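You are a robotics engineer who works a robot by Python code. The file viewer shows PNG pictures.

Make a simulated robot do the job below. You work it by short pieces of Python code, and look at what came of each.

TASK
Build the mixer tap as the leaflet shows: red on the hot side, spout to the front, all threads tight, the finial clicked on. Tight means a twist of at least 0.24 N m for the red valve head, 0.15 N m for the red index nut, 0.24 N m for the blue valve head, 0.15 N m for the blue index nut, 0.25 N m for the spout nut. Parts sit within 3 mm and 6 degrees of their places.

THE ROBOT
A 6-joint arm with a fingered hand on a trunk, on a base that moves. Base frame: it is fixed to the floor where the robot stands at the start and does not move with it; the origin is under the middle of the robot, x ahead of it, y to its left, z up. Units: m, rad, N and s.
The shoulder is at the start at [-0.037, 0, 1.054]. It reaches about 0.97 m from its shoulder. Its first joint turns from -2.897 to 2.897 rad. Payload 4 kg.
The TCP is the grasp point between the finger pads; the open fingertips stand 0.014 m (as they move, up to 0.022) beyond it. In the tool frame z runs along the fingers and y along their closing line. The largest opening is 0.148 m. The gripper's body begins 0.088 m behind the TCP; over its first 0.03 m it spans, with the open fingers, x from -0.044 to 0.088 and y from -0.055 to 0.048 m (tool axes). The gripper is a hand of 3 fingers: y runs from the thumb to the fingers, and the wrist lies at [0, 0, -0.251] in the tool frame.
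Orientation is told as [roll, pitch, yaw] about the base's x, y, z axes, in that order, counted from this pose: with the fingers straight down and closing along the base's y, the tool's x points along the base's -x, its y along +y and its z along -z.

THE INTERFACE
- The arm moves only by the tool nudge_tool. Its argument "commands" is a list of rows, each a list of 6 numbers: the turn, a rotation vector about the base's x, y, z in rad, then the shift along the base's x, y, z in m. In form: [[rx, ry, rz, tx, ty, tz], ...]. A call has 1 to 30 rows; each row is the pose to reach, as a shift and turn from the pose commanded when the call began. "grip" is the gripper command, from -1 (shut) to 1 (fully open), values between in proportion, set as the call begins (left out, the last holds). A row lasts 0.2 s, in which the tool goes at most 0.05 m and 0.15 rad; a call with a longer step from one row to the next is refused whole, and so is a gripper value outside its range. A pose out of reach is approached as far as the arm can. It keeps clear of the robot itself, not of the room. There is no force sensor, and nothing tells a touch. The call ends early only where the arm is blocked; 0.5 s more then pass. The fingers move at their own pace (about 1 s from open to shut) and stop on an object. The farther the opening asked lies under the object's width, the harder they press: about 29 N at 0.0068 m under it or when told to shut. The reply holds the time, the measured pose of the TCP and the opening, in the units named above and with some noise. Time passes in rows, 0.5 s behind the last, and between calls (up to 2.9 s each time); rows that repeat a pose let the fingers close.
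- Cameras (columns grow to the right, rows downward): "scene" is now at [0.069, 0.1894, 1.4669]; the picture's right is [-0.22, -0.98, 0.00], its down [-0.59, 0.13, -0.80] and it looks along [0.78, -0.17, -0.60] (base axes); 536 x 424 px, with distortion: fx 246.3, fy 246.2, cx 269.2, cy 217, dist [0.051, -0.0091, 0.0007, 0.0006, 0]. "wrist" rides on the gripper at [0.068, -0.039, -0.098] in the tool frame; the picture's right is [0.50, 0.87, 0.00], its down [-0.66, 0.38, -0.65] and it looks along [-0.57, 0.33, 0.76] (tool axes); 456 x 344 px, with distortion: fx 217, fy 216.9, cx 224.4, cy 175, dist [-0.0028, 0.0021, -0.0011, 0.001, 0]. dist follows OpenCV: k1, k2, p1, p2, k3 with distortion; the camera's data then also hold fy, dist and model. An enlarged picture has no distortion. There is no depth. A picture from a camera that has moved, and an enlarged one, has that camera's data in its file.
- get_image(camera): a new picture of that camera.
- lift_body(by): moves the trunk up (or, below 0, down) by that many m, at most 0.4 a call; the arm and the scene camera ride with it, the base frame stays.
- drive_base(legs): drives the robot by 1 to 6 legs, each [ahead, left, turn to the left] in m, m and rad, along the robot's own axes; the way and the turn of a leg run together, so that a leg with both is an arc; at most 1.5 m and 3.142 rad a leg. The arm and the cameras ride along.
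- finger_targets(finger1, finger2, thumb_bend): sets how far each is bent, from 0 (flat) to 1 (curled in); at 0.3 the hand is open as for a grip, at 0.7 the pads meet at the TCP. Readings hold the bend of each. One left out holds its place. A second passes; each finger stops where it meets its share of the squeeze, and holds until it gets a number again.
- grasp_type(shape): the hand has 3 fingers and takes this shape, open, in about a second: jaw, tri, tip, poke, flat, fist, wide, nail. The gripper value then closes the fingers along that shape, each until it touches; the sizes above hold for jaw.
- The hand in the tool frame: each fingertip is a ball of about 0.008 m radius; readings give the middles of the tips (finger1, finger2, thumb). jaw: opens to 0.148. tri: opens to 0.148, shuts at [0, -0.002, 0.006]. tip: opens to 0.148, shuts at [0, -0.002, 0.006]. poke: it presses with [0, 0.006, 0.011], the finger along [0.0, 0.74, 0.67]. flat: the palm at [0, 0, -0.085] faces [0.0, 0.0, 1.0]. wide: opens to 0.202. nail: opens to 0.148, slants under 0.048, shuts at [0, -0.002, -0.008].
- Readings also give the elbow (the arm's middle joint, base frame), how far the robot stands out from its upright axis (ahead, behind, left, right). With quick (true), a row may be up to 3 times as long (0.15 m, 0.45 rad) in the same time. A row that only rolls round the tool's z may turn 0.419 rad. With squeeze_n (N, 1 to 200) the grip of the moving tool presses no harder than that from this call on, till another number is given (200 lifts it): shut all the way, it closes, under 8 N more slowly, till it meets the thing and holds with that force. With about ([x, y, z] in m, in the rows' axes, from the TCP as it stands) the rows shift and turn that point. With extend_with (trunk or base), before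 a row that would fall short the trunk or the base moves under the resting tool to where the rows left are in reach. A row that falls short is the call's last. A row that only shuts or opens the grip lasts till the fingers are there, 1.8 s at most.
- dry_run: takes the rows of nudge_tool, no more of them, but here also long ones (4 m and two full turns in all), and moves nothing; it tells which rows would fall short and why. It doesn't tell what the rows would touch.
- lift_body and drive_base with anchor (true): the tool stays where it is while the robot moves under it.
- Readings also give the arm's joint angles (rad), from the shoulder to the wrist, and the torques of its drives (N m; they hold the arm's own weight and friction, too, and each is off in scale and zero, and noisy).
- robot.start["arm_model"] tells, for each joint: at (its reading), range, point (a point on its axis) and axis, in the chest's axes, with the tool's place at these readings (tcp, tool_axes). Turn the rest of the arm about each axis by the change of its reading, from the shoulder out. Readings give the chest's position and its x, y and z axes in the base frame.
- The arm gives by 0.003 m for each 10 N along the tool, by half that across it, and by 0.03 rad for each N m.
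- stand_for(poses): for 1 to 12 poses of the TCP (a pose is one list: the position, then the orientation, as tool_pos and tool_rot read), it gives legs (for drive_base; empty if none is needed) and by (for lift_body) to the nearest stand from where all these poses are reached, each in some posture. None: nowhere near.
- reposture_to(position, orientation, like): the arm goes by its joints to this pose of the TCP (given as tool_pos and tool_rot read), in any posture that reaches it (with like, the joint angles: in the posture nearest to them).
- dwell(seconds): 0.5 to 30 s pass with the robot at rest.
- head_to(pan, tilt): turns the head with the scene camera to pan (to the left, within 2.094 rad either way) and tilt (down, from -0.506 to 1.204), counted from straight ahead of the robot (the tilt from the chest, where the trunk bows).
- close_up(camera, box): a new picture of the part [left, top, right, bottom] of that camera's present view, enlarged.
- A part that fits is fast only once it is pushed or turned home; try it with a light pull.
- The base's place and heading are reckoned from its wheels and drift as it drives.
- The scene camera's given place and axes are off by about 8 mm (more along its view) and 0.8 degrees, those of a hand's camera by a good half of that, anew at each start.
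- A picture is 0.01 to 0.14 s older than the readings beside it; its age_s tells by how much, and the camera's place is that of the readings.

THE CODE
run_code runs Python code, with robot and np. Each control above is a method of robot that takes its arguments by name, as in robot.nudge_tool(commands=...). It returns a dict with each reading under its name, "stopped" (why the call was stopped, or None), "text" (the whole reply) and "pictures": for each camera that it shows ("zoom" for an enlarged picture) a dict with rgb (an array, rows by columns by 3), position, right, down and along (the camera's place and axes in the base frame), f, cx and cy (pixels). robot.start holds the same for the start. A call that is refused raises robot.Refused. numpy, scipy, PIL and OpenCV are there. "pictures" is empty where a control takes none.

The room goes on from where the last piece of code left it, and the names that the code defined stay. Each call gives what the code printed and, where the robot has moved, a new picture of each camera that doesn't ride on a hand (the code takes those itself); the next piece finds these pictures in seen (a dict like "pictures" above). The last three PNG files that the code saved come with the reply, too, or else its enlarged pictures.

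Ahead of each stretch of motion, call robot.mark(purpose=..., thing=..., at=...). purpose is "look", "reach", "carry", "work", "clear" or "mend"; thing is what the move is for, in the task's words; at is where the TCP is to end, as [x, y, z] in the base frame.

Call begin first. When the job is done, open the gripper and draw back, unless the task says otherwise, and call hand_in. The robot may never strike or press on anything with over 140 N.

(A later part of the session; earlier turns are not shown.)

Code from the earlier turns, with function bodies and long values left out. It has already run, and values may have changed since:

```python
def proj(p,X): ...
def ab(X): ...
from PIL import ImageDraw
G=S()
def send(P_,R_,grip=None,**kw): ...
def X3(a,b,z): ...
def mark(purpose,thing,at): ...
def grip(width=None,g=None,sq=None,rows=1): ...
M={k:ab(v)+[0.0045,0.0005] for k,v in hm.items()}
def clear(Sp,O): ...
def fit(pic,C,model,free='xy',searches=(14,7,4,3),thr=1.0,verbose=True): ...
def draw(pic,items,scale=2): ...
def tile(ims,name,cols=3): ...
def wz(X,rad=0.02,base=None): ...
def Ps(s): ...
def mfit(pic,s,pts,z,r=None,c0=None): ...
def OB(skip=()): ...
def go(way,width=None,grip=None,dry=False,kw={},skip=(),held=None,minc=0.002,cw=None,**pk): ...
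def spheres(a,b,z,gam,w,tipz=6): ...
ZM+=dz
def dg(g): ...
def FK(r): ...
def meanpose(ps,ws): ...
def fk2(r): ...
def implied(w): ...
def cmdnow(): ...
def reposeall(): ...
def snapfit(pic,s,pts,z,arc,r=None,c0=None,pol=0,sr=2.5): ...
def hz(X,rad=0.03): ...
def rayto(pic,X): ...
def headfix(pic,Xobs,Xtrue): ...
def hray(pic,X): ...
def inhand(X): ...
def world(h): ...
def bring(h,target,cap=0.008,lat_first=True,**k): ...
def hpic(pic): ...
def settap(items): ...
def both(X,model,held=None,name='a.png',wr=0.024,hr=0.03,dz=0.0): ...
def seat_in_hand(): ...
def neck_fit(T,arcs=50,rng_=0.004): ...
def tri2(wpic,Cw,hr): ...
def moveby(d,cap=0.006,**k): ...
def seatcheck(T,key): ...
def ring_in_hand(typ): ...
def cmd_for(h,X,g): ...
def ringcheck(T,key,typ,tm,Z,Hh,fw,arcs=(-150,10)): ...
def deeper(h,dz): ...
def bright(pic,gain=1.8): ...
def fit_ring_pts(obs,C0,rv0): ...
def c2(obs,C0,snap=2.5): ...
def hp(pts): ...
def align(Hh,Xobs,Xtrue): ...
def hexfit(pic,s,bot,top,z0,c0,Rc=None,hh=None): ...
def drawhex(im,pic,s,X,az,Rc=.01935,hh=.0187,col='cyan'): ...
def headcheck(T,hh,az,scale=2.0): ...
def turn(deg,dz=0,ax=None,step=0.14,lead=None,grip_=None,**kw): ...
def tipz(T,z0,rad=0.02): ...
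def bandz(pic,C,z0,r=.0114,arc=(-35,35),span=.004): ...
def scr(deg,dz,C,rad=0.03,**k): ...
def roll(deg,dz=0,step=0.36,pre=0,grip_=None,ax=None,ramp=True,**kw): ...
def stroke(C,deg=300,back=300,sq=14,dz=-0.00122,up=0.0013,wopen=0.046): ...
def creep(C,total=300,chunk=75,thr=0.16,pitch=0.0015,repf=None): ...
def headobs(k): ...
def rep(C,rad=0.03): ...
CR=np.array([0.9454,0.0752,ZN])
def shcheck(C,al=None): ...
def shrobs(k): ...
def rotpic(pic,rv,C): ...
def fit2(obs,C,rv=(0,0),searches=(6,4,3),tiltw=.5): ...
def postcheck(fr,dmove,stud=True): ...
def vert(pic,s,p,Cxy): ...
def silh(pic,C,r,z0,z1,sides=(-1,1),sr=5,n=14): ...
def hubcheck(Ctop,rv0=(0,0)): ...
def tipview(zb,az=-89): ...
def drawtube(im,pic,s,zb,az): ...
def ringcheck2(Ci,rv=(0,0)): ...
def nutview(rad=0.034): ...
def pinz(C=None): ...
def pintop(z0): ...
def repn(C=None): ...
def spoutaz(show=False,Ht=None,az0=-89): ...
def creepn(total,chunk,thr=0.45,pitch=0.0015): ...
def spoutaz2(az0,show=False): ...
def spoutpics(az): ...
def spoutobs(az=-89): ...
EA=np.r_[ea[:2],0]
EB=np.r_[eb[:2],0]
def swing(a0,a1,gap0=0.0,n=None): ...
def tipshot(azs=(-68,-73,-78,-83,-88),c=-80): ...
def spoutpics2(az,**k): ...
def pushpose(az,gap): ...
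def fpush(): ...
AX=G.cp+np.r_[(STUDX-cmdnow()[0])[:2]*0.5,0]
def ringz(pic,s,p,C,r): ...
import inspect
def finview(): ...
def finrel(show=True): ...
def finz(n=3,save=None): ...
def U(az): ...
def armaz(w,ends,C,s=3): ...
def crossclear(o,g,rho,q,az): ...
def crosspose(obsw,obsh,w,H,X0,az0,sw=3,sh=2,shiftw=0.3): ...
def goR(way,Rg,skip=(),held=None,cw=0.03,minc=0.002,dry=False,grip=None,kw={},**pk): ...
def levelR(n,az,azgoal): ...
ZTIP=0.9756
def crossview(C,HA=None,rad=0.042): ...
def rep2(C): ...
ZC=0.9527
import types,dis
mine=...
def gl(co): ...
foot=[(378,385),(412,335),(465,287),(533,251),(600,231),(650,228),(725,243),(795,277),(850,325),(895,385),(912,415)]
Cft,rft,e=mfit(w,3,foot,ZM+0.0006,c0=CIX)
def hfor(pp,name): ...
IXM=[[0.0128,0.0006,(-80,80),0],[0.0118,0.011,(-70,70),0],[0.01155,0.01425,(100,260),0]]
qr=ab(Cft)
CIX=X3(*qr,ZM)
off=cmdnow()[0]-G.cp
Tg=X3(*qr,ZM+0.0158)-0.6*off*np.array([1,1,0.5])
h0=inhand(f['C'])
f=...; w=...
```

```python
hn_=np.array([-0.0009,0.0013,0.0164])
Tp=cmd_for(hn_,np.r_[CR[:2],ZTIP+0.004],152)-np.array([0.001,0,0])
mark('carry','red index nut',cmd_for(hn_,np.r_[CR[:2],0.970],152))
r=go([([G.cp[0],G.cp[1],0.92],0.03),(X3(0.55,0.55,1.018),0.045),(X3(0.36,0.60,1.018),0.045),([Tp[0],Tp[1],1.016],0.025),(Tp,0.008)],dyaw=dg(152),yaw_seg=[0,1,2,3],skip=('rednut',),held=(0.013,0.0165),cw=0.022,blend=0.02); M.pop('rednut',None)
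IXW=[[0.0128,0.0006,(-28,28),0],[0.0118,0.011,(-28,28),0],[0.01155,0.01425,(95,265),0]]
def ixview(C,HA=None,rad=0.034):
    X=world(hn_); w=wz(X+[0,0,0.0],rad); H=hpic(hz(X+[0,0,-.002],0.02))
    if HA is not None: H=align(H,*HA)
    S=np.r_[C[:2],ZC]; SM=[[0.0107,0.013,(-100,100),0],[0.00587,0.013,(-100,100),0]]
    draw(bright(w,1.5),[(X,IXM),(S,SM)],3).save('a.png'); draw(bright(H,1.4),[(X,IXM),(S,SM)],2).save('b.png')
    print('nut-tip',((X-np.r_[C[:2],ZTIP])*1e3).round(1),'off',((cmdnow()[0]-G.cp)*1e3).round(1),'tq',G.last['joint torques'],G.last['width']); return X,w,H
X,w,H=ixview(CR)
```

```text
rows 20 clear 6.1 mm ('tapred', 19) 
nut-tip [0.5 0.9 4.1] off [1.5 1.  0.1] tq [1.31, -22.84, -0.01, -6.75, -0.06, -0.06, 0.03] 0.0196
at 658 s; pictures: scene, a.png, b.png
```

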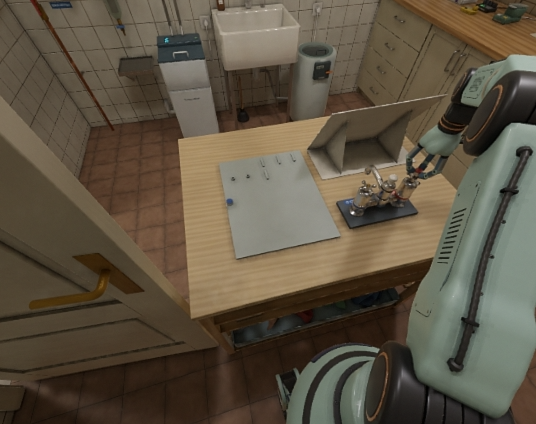

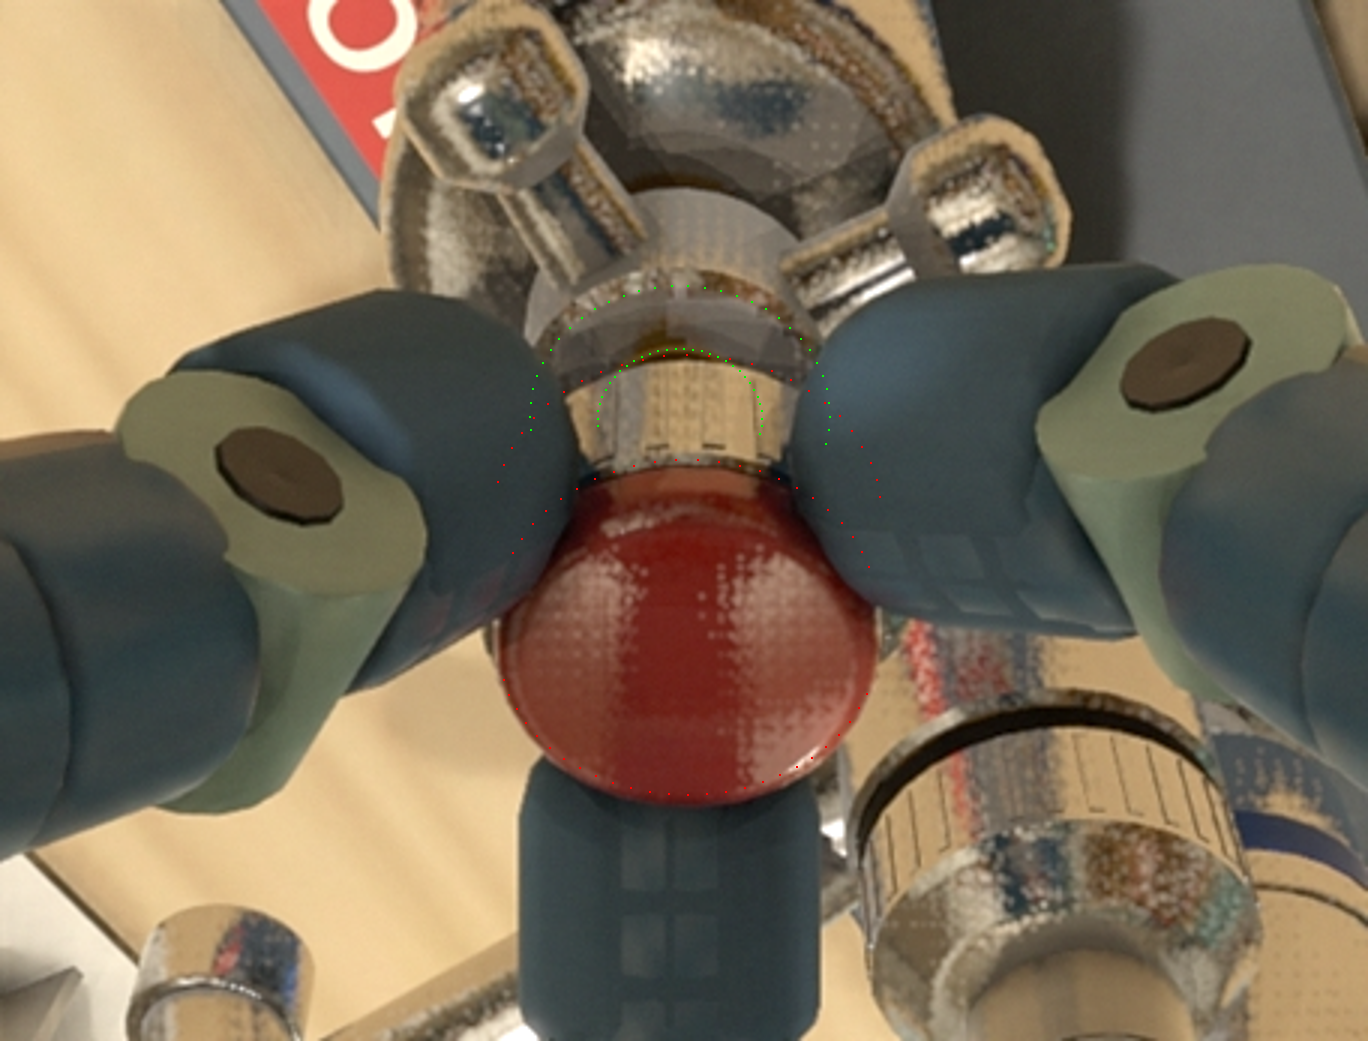

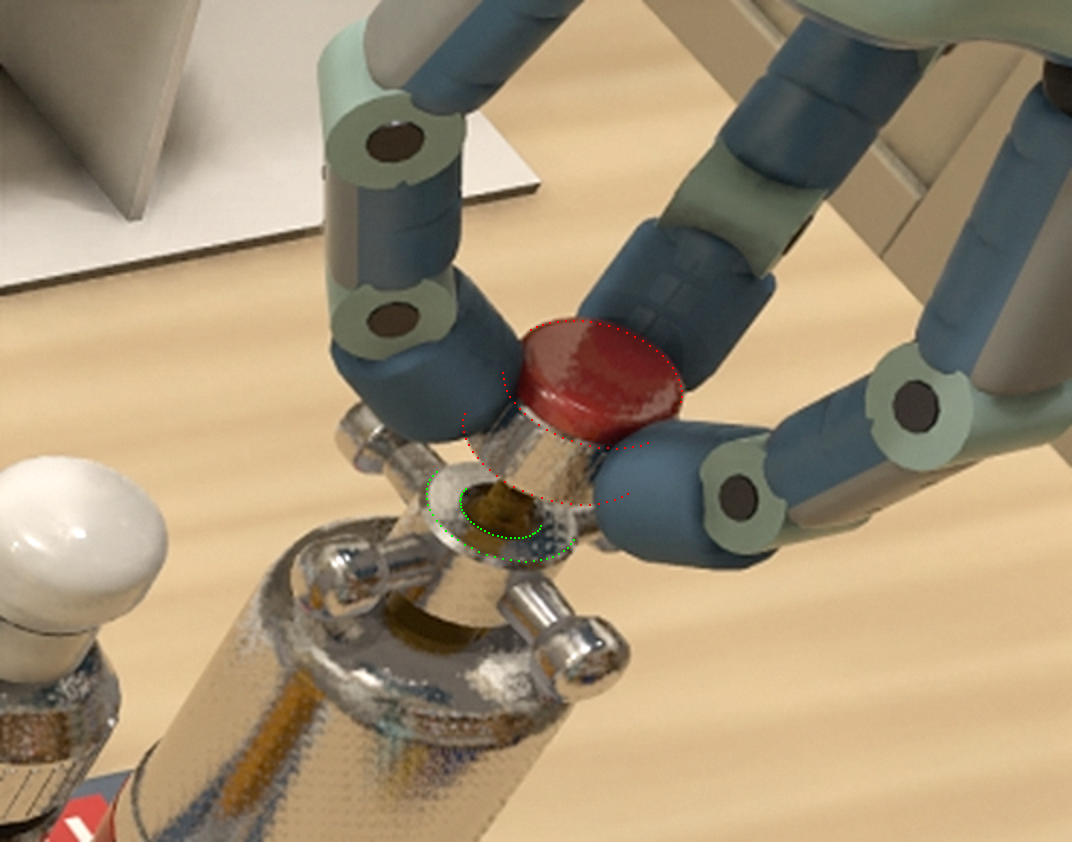

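```python
IXH=[[0.0128,0.0006,(-35,35),0],[0.0118,0.011,(-35,35),0],[0.01155,0.01425,(110,250),0]]
F=fit2([(w,IXW),(H,IXH)],X,searches=(6,4,3)); print('nut-tip',(F['C']-np.r_[CR[:2],ZTIP])*1e3,'inhand',inhand(F['C'])*1e3)
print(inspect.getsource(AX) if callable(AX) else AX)
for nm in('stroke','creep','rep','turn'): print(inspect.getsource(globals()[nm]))
```

```text
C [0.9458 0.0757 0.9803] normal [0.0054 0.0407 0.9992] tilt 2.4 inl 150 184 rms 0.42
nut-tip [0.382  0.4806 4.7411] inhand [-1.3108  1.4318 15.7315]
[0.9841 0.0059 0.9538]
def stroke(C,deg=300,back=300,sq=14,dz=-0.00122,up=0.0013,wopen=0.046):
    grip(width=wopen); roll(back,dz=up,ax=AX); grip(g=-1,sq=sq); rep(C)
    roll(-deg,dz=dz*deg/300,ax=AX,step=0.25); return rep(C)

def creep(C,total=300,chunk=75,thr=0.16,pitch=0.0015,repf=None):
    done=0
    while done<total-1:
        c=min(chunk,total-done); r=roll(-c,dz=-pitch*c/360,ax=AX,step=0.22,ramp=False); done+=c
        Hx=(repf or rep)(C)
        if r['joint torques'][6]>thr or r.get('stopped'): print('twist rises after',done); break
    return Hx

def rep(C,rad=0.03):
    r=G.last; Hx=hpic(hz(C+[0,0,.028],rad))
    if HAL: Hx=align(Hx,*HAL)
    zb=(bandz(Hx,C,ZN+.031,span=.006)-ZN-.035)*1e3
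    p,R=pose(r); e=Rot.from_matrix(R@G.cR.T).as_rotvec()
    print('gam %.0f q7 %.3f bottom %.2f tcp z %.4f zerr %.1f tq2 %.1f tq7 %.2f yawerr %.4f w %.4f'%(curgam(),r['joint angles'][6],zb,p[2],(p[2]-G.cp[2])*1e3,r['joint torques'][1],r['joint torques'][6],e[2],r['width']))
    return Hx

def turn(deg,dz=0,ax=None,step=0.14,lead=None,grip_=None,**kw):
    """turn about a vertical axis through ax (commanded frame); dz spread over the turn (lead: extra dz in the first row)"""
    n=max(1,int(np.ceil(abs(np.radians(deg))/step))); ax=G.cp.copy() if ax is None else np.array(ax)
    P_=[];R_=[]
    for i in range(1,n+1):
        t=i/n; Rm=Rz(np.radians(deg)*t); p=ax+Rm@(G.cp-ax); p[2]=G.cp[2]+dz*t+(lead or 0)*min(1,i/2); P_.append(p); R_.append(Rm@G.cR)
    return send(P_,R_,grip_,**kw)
at 658 s; pictures: none, as the robot has not moved
```

```python
hn_=np.array([-0.0012,0.0014,0.0160])
mark('work','red index nut',cmd_for(hn_,np.r_[CR[:2],0.9657],152))
r=send([G.cp+np.array([-0.0003,-0.0004,dz]) for dz in (-0.002,-0.005,-0.0075)],[G.cR]*3); pinz()
e=(cmdnow()[0]-G.cp)[2]
if e<0.0018:
    r=send([G.cp+np.array([0,0,dz]) for dz in (-0.002,-0.004)],[G.cR]*2); pinz()
X,w,H=ixview(CR)
```

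```text
gam 152 q7 -2.850 bottom(hand) 0.9733 tcp z 0.9893 zerr 0.8 tq2 -22.5 tq7 -0.03 yawerr 0.0033 w 0.0196
gam 152 q7 -2.848 bottom(hand) 0.9691 tcp z 0.9851 zerr 0.6 tq2 -22.2 tq7 0.00 yawerr 0.0033 w 0.0197
nut-tip [-0.2 -0.1 -6.5] off [1.2 0.7 0.6] tq [1.77, -22.25, -0.17, -6.93, 0.06, 0.36, 0.0] 0.0197
at 660 s; pictures: scene, a.png, b.png
```

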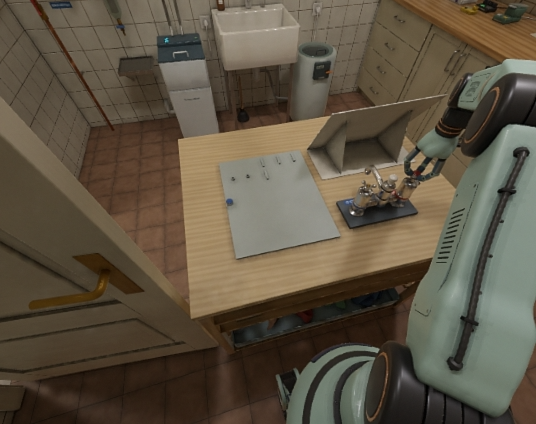

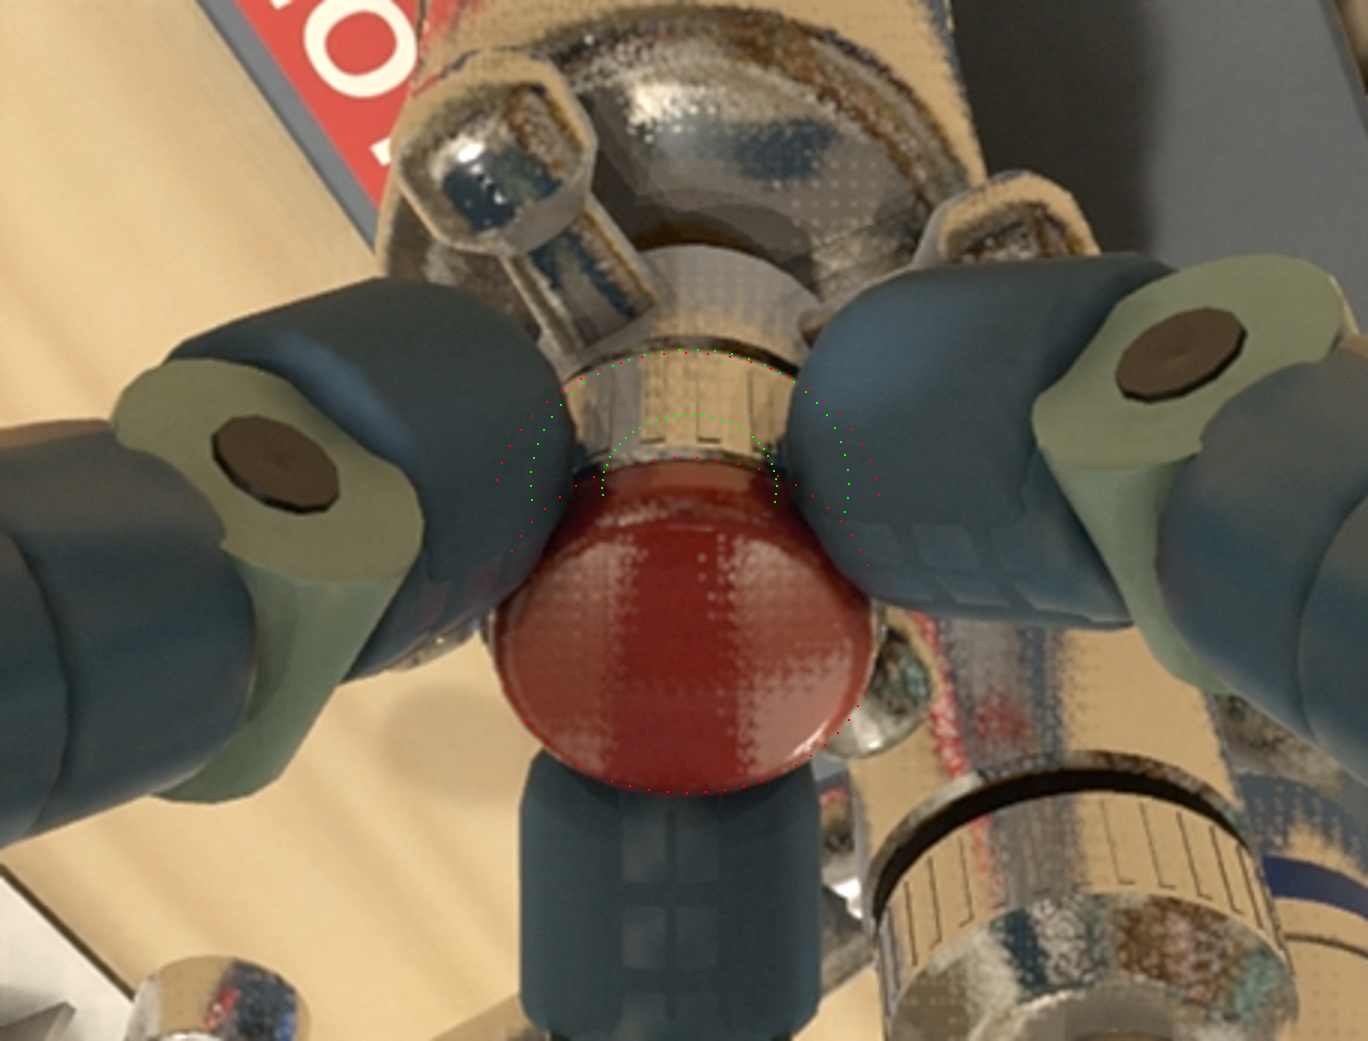

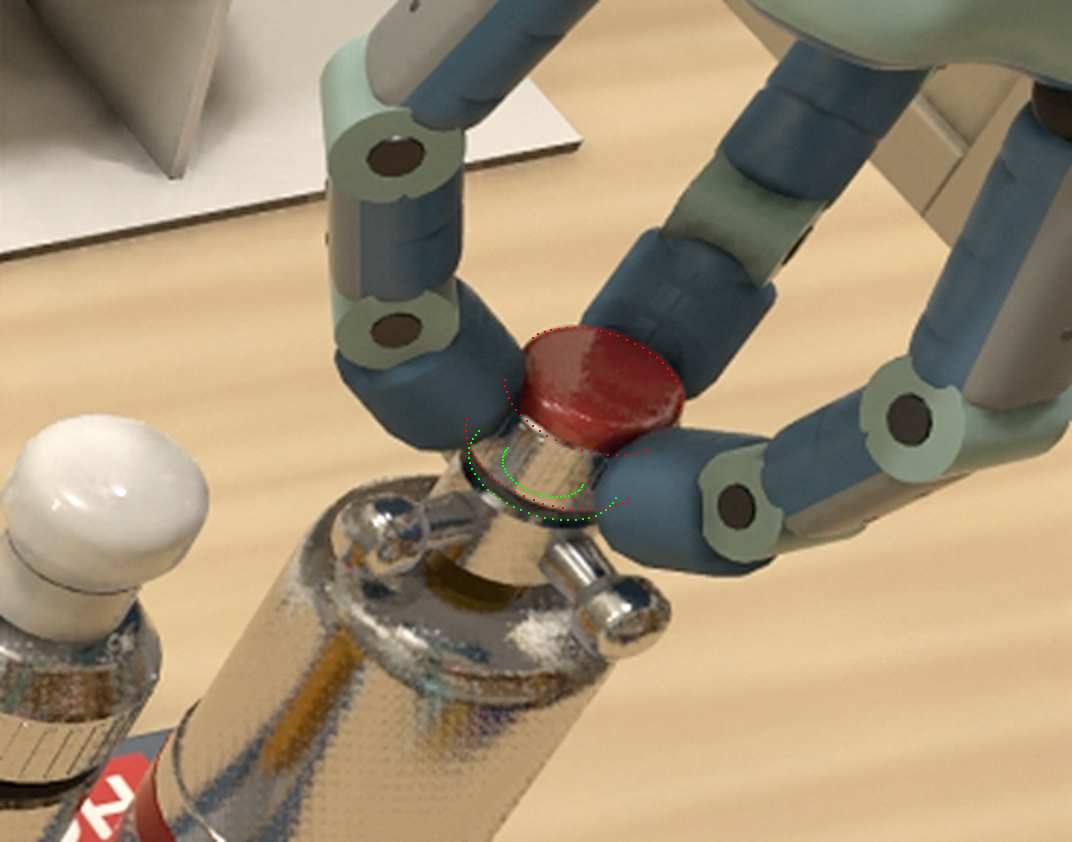

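```python
def ixz(C,HA=None,zg=None,save=True):
    """height of the nut's foot from the head camera (cap outline), and the handle's azimuth"""
    zg=world(hn_)[2] if zg is None else zg
    X=np.r_[C[:2],zg]; H=hpic(hz(np.r_[C[:2],0.966],0.02))
    if HA is not None: H=align(H,*HA)
    rgb=np.asarray(H['rgb']).astype(float)
    c=fit(H,X,[[0.01155,0.01425,(120,240),0]],'xy',searches=(8,4,3),verbose=False)
    d=c['C']-H['position']; t=np.dot(C[:2]-H['position'][:2],d[:2])/np.dot(d[:2],d[:2]); z=(H['position']+t*d)[2]
    print('nut foot by head cam %.4f'%z,c['n'],round(c['rms'],2))
    if save: draw(bright(H,1.4),[(np.r_[C[:2],z],IXM)],2).save('b.png')
    return z,H
z0,H=ixz(CR)
r=send([G.cp+np.array([0,0,-0.002])],[G.cR]); pinz(); z1,H=ixz(CR)
```

```text
nut foot by head cam 0.9699 [40] 0.2
gam 152 q7 -2.850 bottom(hand) 0.9686 tcp z 0.9838 zerr 1.3 tq2 -20.0 tq7 -0.05 yawerr 0.0023 w 0.0198
nut foot by head cam 0.9698 [40] 0.17
at 661 s; pictures: scene, b.png
```

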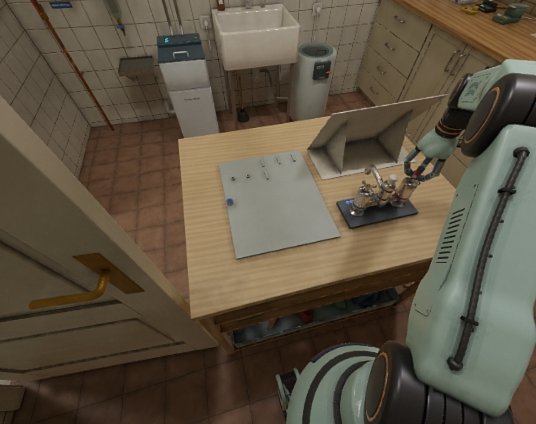

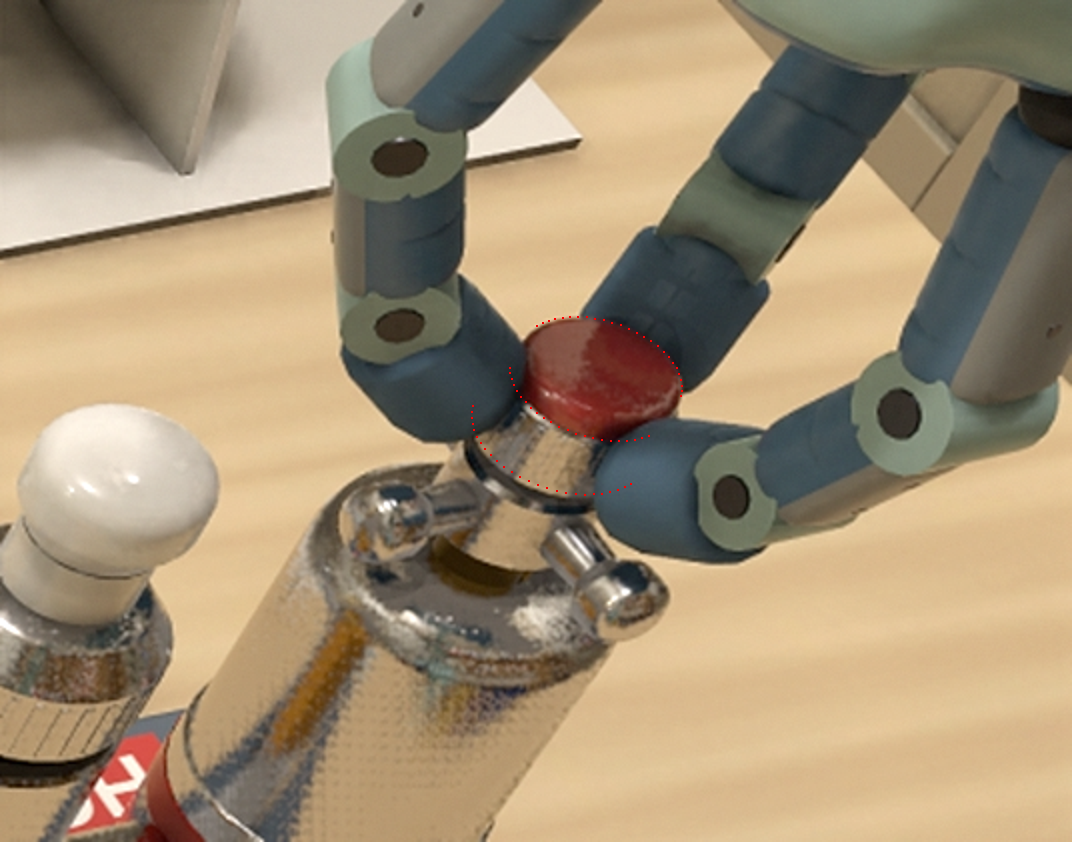

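```python
AX=G.cp+G.cR@hn_; print((AX[:2]-CR[:2])*1e3)
Pq=[np.r_[AX[:2],G.cp[2]-0.004]]; 
print('clear full circle',min(clear(spheres(*ab(CR),0.9657+0.016,g,0.037,7),OB(('tapred','cross_hot')))[0] for g in range(0,360,5)))
r=roll(-240,dz=-0.001,ax=AX,step=0.25); pinz(); z2,H=ixz(CR)
```

```text
[-1.3581 -0.7108]
clear full circle 0.011708226748764627
gam -88 q7 1.347 bottom(hand) 0.9676 tcp z 0.9830 zerr 1.5 tq2 -20.6 tq7 0.03 yawerr 0.0009 w 0.0198
nut foot by head cam 0.9693 [38] 0.2
at 665 s; pictures: scene, b.png
```

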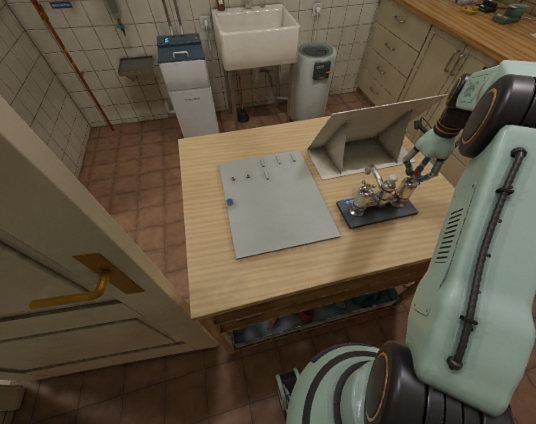

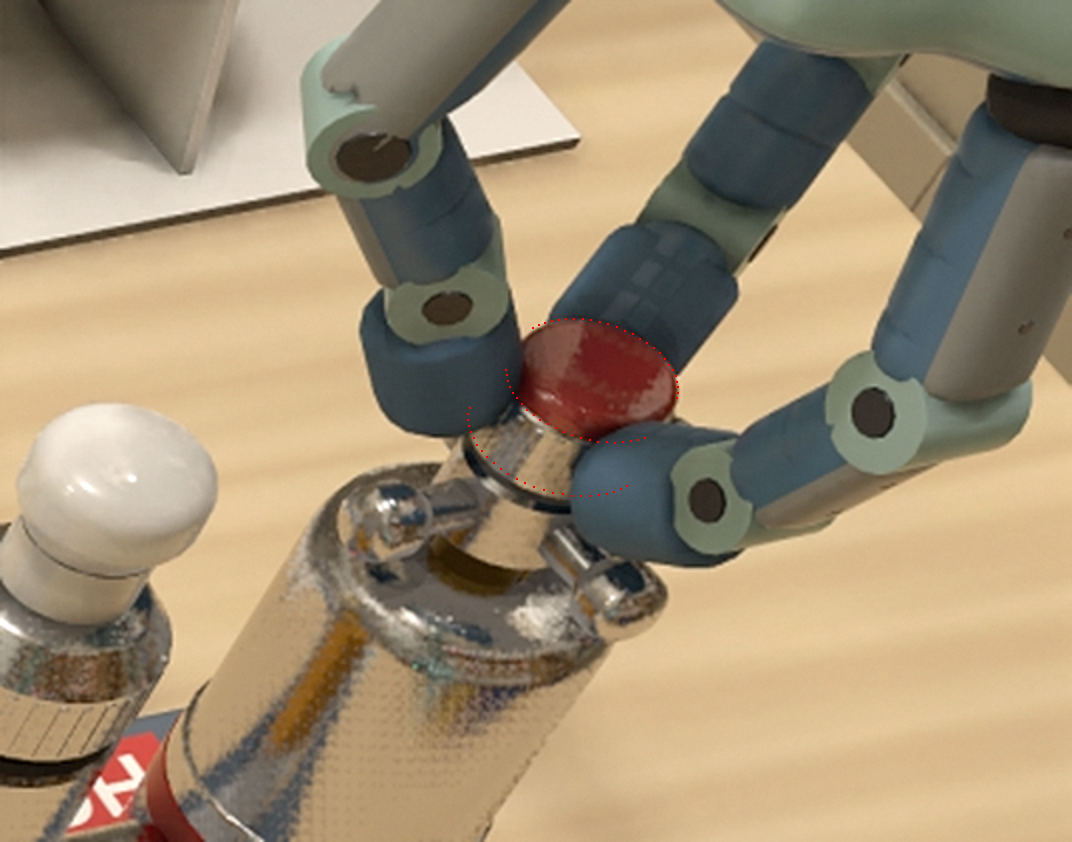

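```python
r=roll(-80,dz=-0.0003,ax=AX,step=0.25,ramp=False); pinz()
TOT=320
def reback(back=320,up=0.0012,w=0.036):
    grip(width=w)
    # wind back about the hand's own axis, ending centred on the spindle
    a=np.radians(back); n=int(np.ceil(a/0.36)); wts=np.ones(n+1); wts[0]=wts[-1]=0.5; ts=np.cumsum(wts)/wts.sum()
    return roll(back,dz=up,ax=AX)
r=reback(); z3,H=ixz(CR,zg=0.9688); pinz()
w=wz(np.r_[CR[:2],0.972],0.034); f=fit(w,np.r_[CR[:2],z3],IXM,'xy',searches=(10,6,3),verbose=False); print('inhand',inhand(f['C'])*1e3, (f['C'][:2]-CR[:2])*1e3)
draw(bright(w,1.5),[(f['C'],IXM)],2).save('a.png')
```

```text
gam -168 q7 2.747 bottom(hand) 0.9675 tcp z 0.9832 zerr 2.0 tq2 -20.1 tq7 0.02 yawerr -0.0049 w 0.0199
nut foot by head cam 0.9692 [39] 0.48
gam 152 q7 -2.845 bottom(hand) 0.9678 tcp z 0.9840 zerr 1.6 tq2 -21.6 tq7 -0.04 yawerr 0.0013 w 0.0374
inhand [-0.5745  0.2046 14.5908] [-0.9408  1.5796]
at 671 s; pictures: scene, b.png, a.png
```

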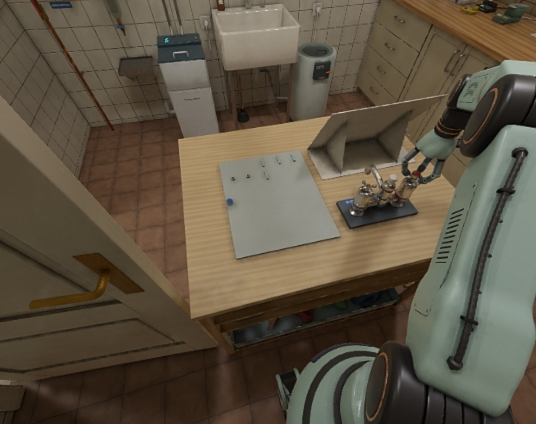

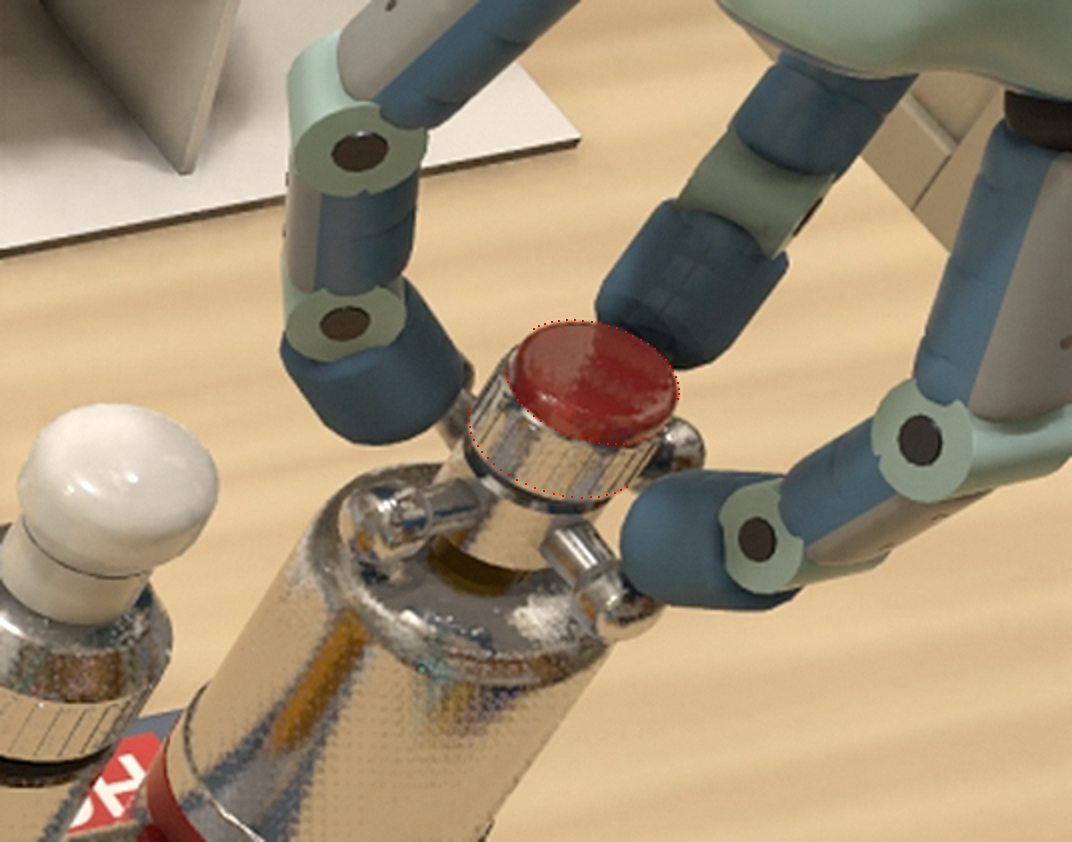

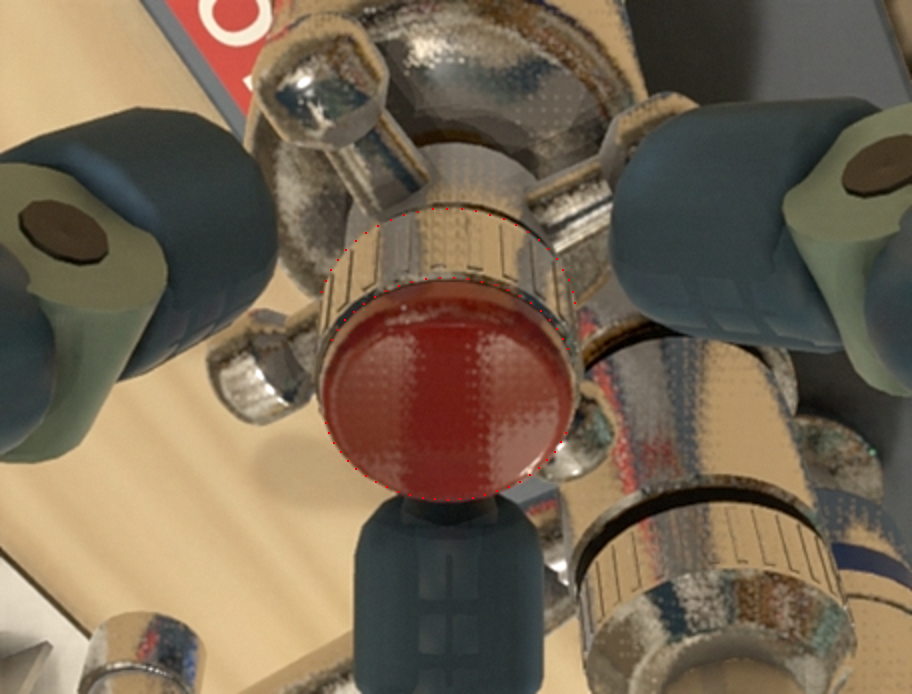

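```python
r=grip(g=-1,sq=14); pinz()
r=roll(-240,dz=-0.0011,ax=AX,step=0.25); pinz(); z4,H=ixz(CR,zg=0.9685)
if r['joint torques'][6]<0.12:
    r=roll(-80,dz=-0.0002,ax=AX,step=0.25,ramp=False); pinz(); TOT+=320
```

```text
gam 152 q7 -2.845 bottom(hand) 0.9677 tcp z 0.9838 zerr 1.4 tq2 -22.6 tq7 -0.02 yawerr 0.0013 w 0.0177
gam -88 q7 1.356 bottom(hand) 0.9662 tcp z 0.9820 zerr 0.7 tq2 -22.0 tq7 -0.02 yawerr -0.0011 w 0.0182
nut foot by head cam 0.9683 [37] 0.27
gam -168 q7 2.738 bottom(hand) 0.9661 tcp z 0.9824 zerr 1.3 tq2 -24.0 tq7 -0.08 yawerr 0.0021 w 0.0181
at 679 s; pictures: scene, b.png
```

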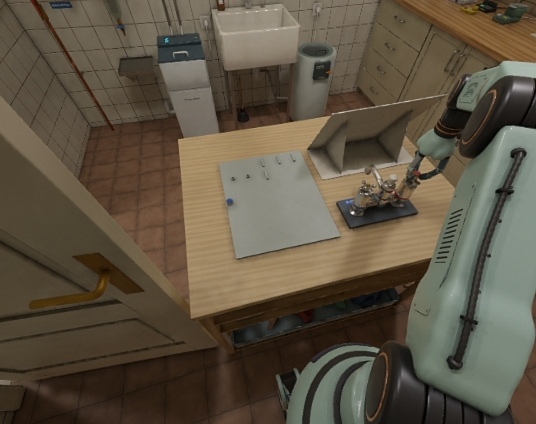

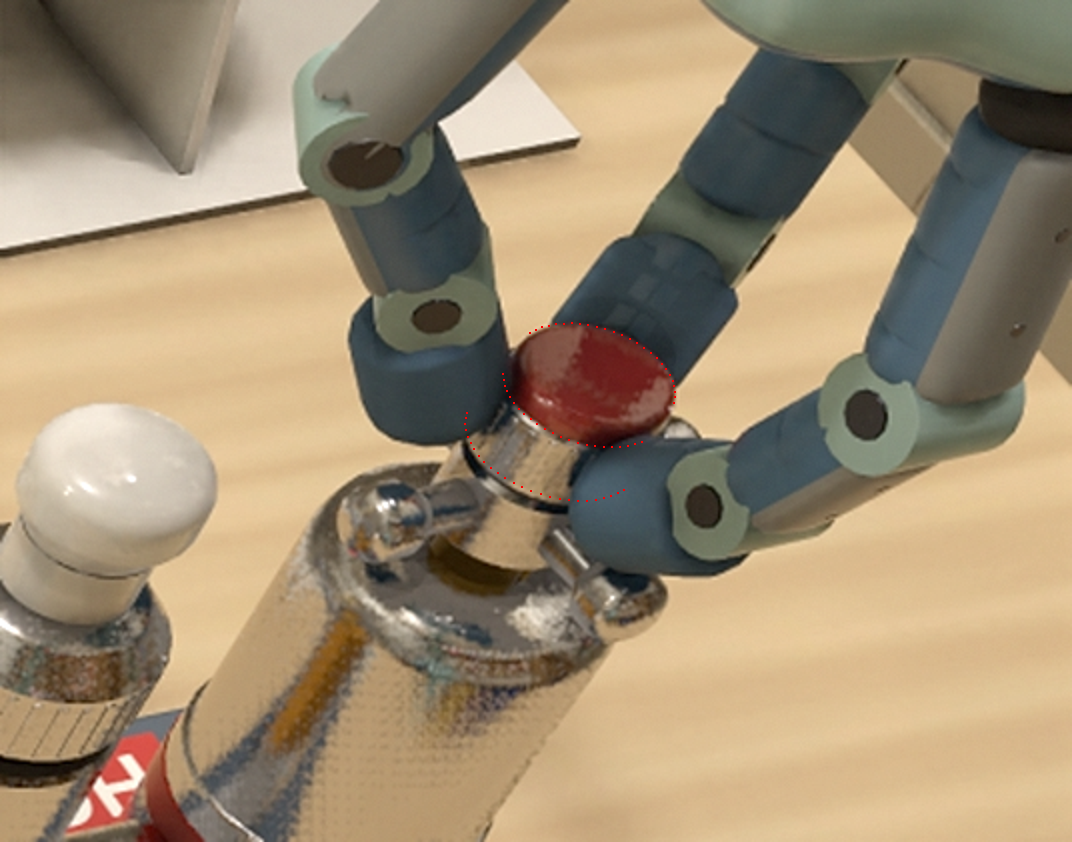

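```python
r=reback(up=0.0008); z5,H=ixz(CR,zg=0.968,save=False)
r=grip(g=-1,sq=14); pinz()
r=roll(-240,dz=-0.0009,ax=AX,step=0.25); pinz(); z6,H=ixz(CR,zg=0.9675); TOT+=240
```

```text
nut foot by head cam 0.9682 [39] 0.51
gam 152 q7 -2.838 bottom(hand) 0.9681 tcp z 0.9836 zerr 1.7 tq2 -21.4 tq7 0.02 yawerr -0.0037 w 0.0199
gam -88 q7 1.353 bottom(hand) 0.9668 tcp z 0.9824 zerr 1.4 tq2 -21.8 tq7 0.00 yawerr 0.0039 w 0.0183
nut foot by head cam 0.9674 [37] 0.21
at 689 s; pictures: scene, b.png
```

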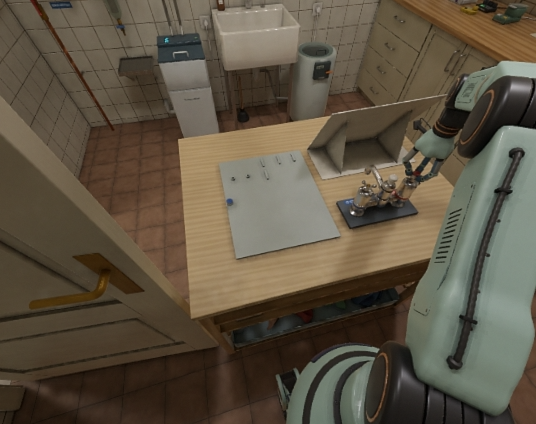

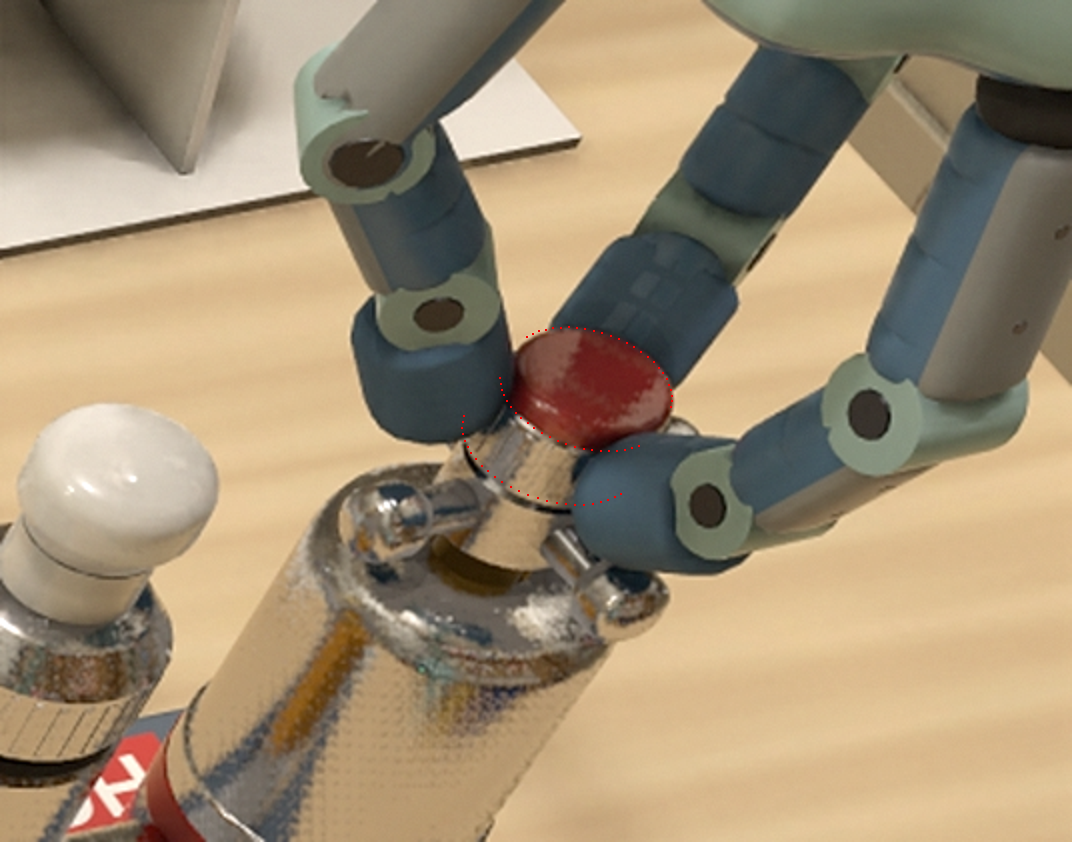

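```python
print(TOT)
r=roll(-80,dz=-0.0002,ax=AX,step=0.25,ramp=False); pinz(); TOT+=80
assert r['joint torques'][6]<0.12
r=reback(back=240,up=0.0008)
r=grip(g=-1,sq=22); pinz()
r=roll(-100,dz=-0.0004,ax=AX,step=0.2); pinz(); TOT+=100
def handlepic(C,HA=None,name='b.png'):
    H=hpic(hz(np.r_[C[:2],0.962],0.02))
    if HA is not None: H=align(H,*HA)
    w=wz(np.r_[C[:2],0.963],0.04)
    def dr(p,s):
        im=draw(bright(p,1.4),[],s); d=ImageDraw.Draw(im)
        for k in range(4):
            for da,col in ((0,'lime'),(-6,'yellow'),(6,'yellow')):
                u=U(1+90*k+da); q=(proj(p,(np.r_[C[:2],ZC+0.0065]+0.0245*(u[0]*EA+u[1]*EB))[None])[0]+.5)*s-.5
                d.ellipse([q[0]-2,q[1]-2,q[0]+2,q[1]+2],fill=col)
        return im
    tile([dr(w,1.9),dr(H,1.55)],name,2); return w,H
w,H=handlepic(CR); print(TOT)
```

```text
880
gam -168 q7 2.742 bottom(hand) 0.9660 tcp z 0.9823 zerr 1.5 tq2 -21.6 tq7 -0.05 yawerr -0.0039 w 0.0187
gam 72 q7 -1.445 bottom(hand) 0.9661 tcp z 0.9828 zerr 1.2 tq2 -23.0 tq7 -0.02 yawerr -0.0007 w 0.0214
gam -28 q7 0.309 bottom(hand) 0.9657 tcp z 0.9805 zerr -0.7 tq2 -25.7 tq7 0.09 yawerr -0.0023 w 0.0211
1060
at 699 s; pictures: scene, b.png
```

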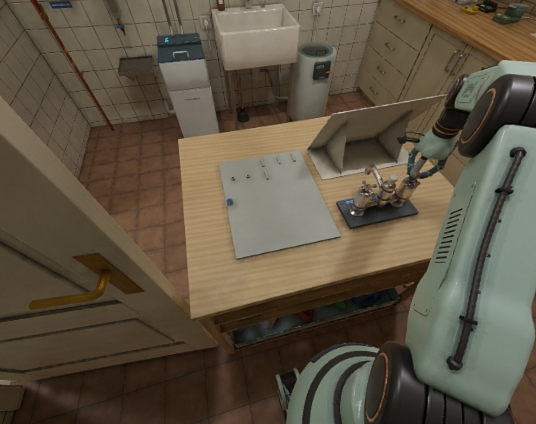

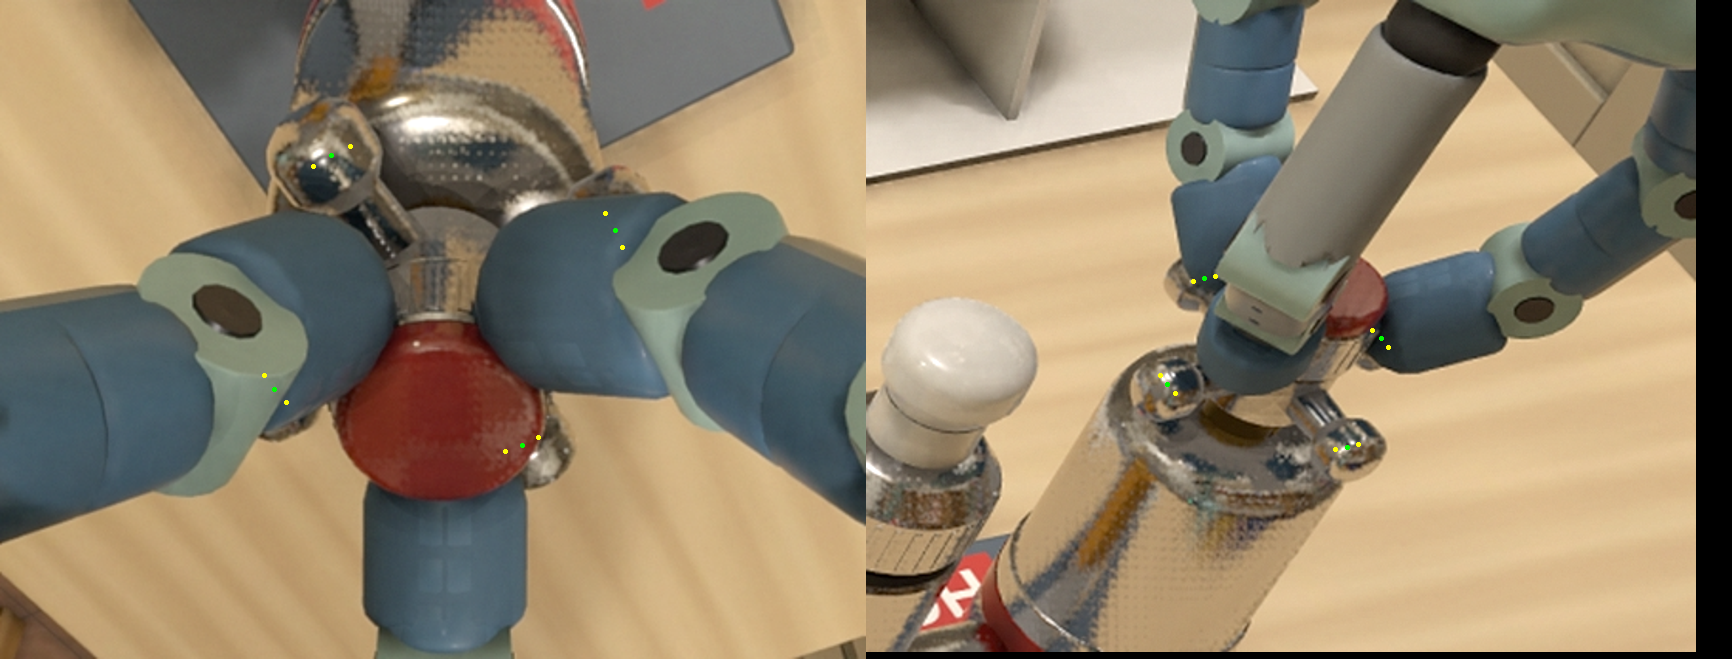

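```python
for i in range(4):
    r=roll(-20,dz=0,ax=AX,step=0.18,ramp=False); pinz(); TOT+=20
    if r['joint torques'][6]>0.14: break
w,H=handlepic(CR); print(TOT)
```

```text
gam -48 q7 0.658 bottom(hand) 0.9657 tcp z 0.9821 zerr 0.9 tq2 -24.1 tq7 -0.01 yawerr -0.0043 w 0.0211
gam -68 q7 1.002 bottom(hand) 0.9652 tcp z 0.9811 zerr -0.1 tq2 -24.7 tq7 0.02 yawerr 0.0008 w 0.0208
gam -88 q7 1.353 bottom(hand) 0.9656 tcp z 0.9815 zerr 0.3 tq2 -23.5 tq7 -0.03 yawerr -0.0011 w 0.0207
gam -108 q7 1.698 bottom(hand) 0.9654 tcp z 0.9814 zerr 0.2 tq2 -24.8 tq7 0.08 yawerr 0.0019 w 0.0207
1140
at 702 s; pictures: scene, b.png
```

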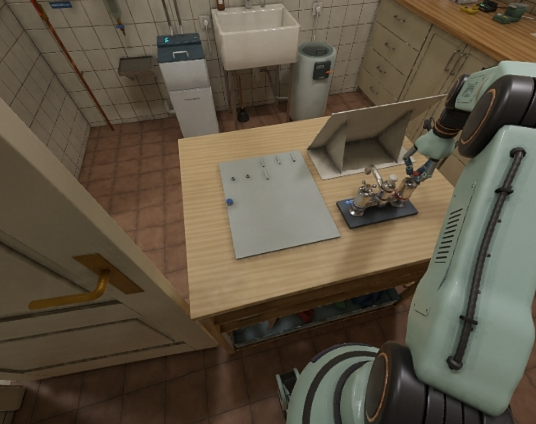

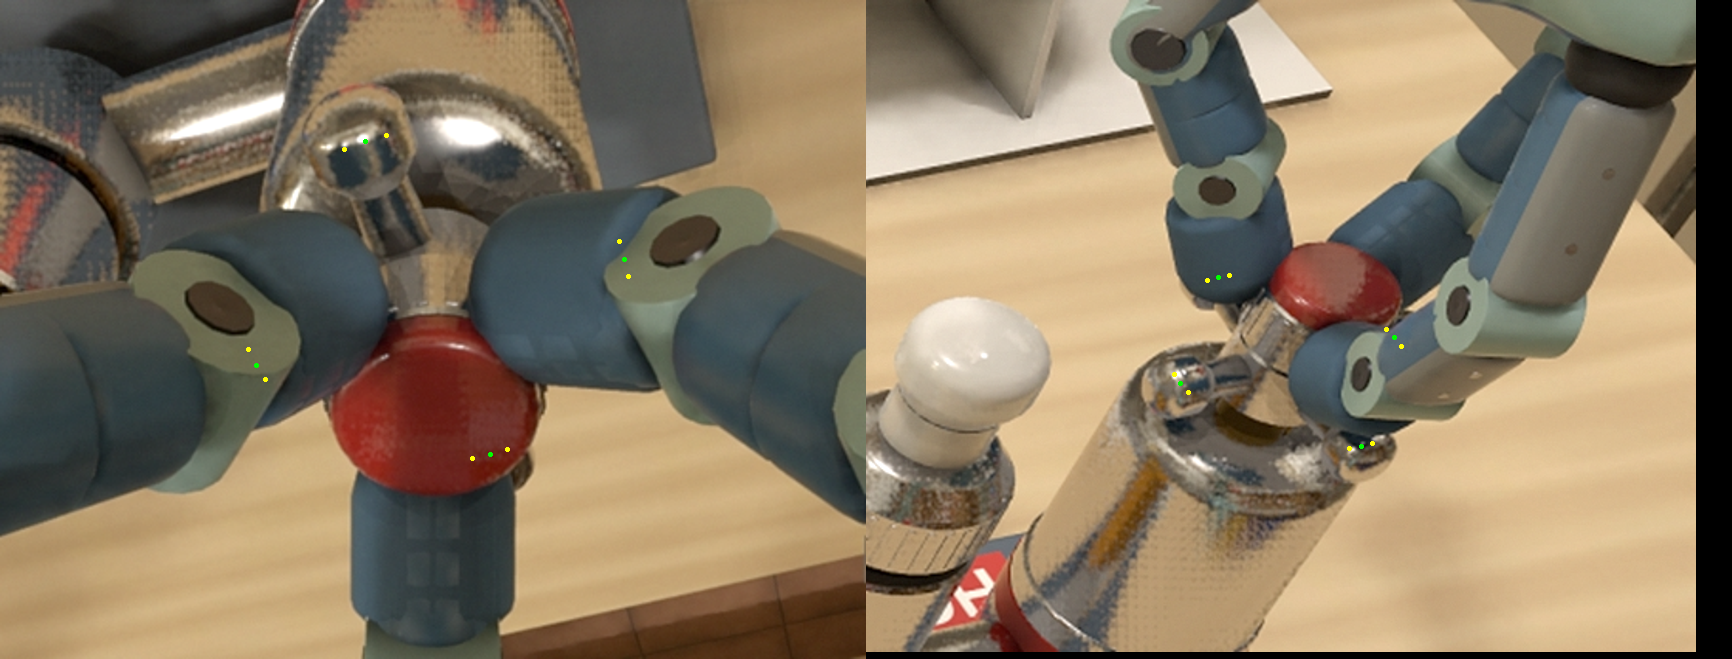

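```python
z7,H=ixz(CR,zg=0.9668,save=False)
for i in range(3):
    r=roll(-20,dz=-0.0001,ax=AX,step=0.18,ramp=False); pinz(); TOT+=20
    if r['joint torques'][6]>0.14: break
w,H=handlepic(CR); print(TOT)
```

```text
nut foot by head cam 0.9666 [39] 0.25
gam -128 q7 2.049 bottom(hand) 0.9655 tcp z 0.9816 zerr 0.5 tq2 -24.6 tq7 0.23 yawerr 0.0000 w 0.0207
1160
at 703 s; pictures: scene, b.png
```

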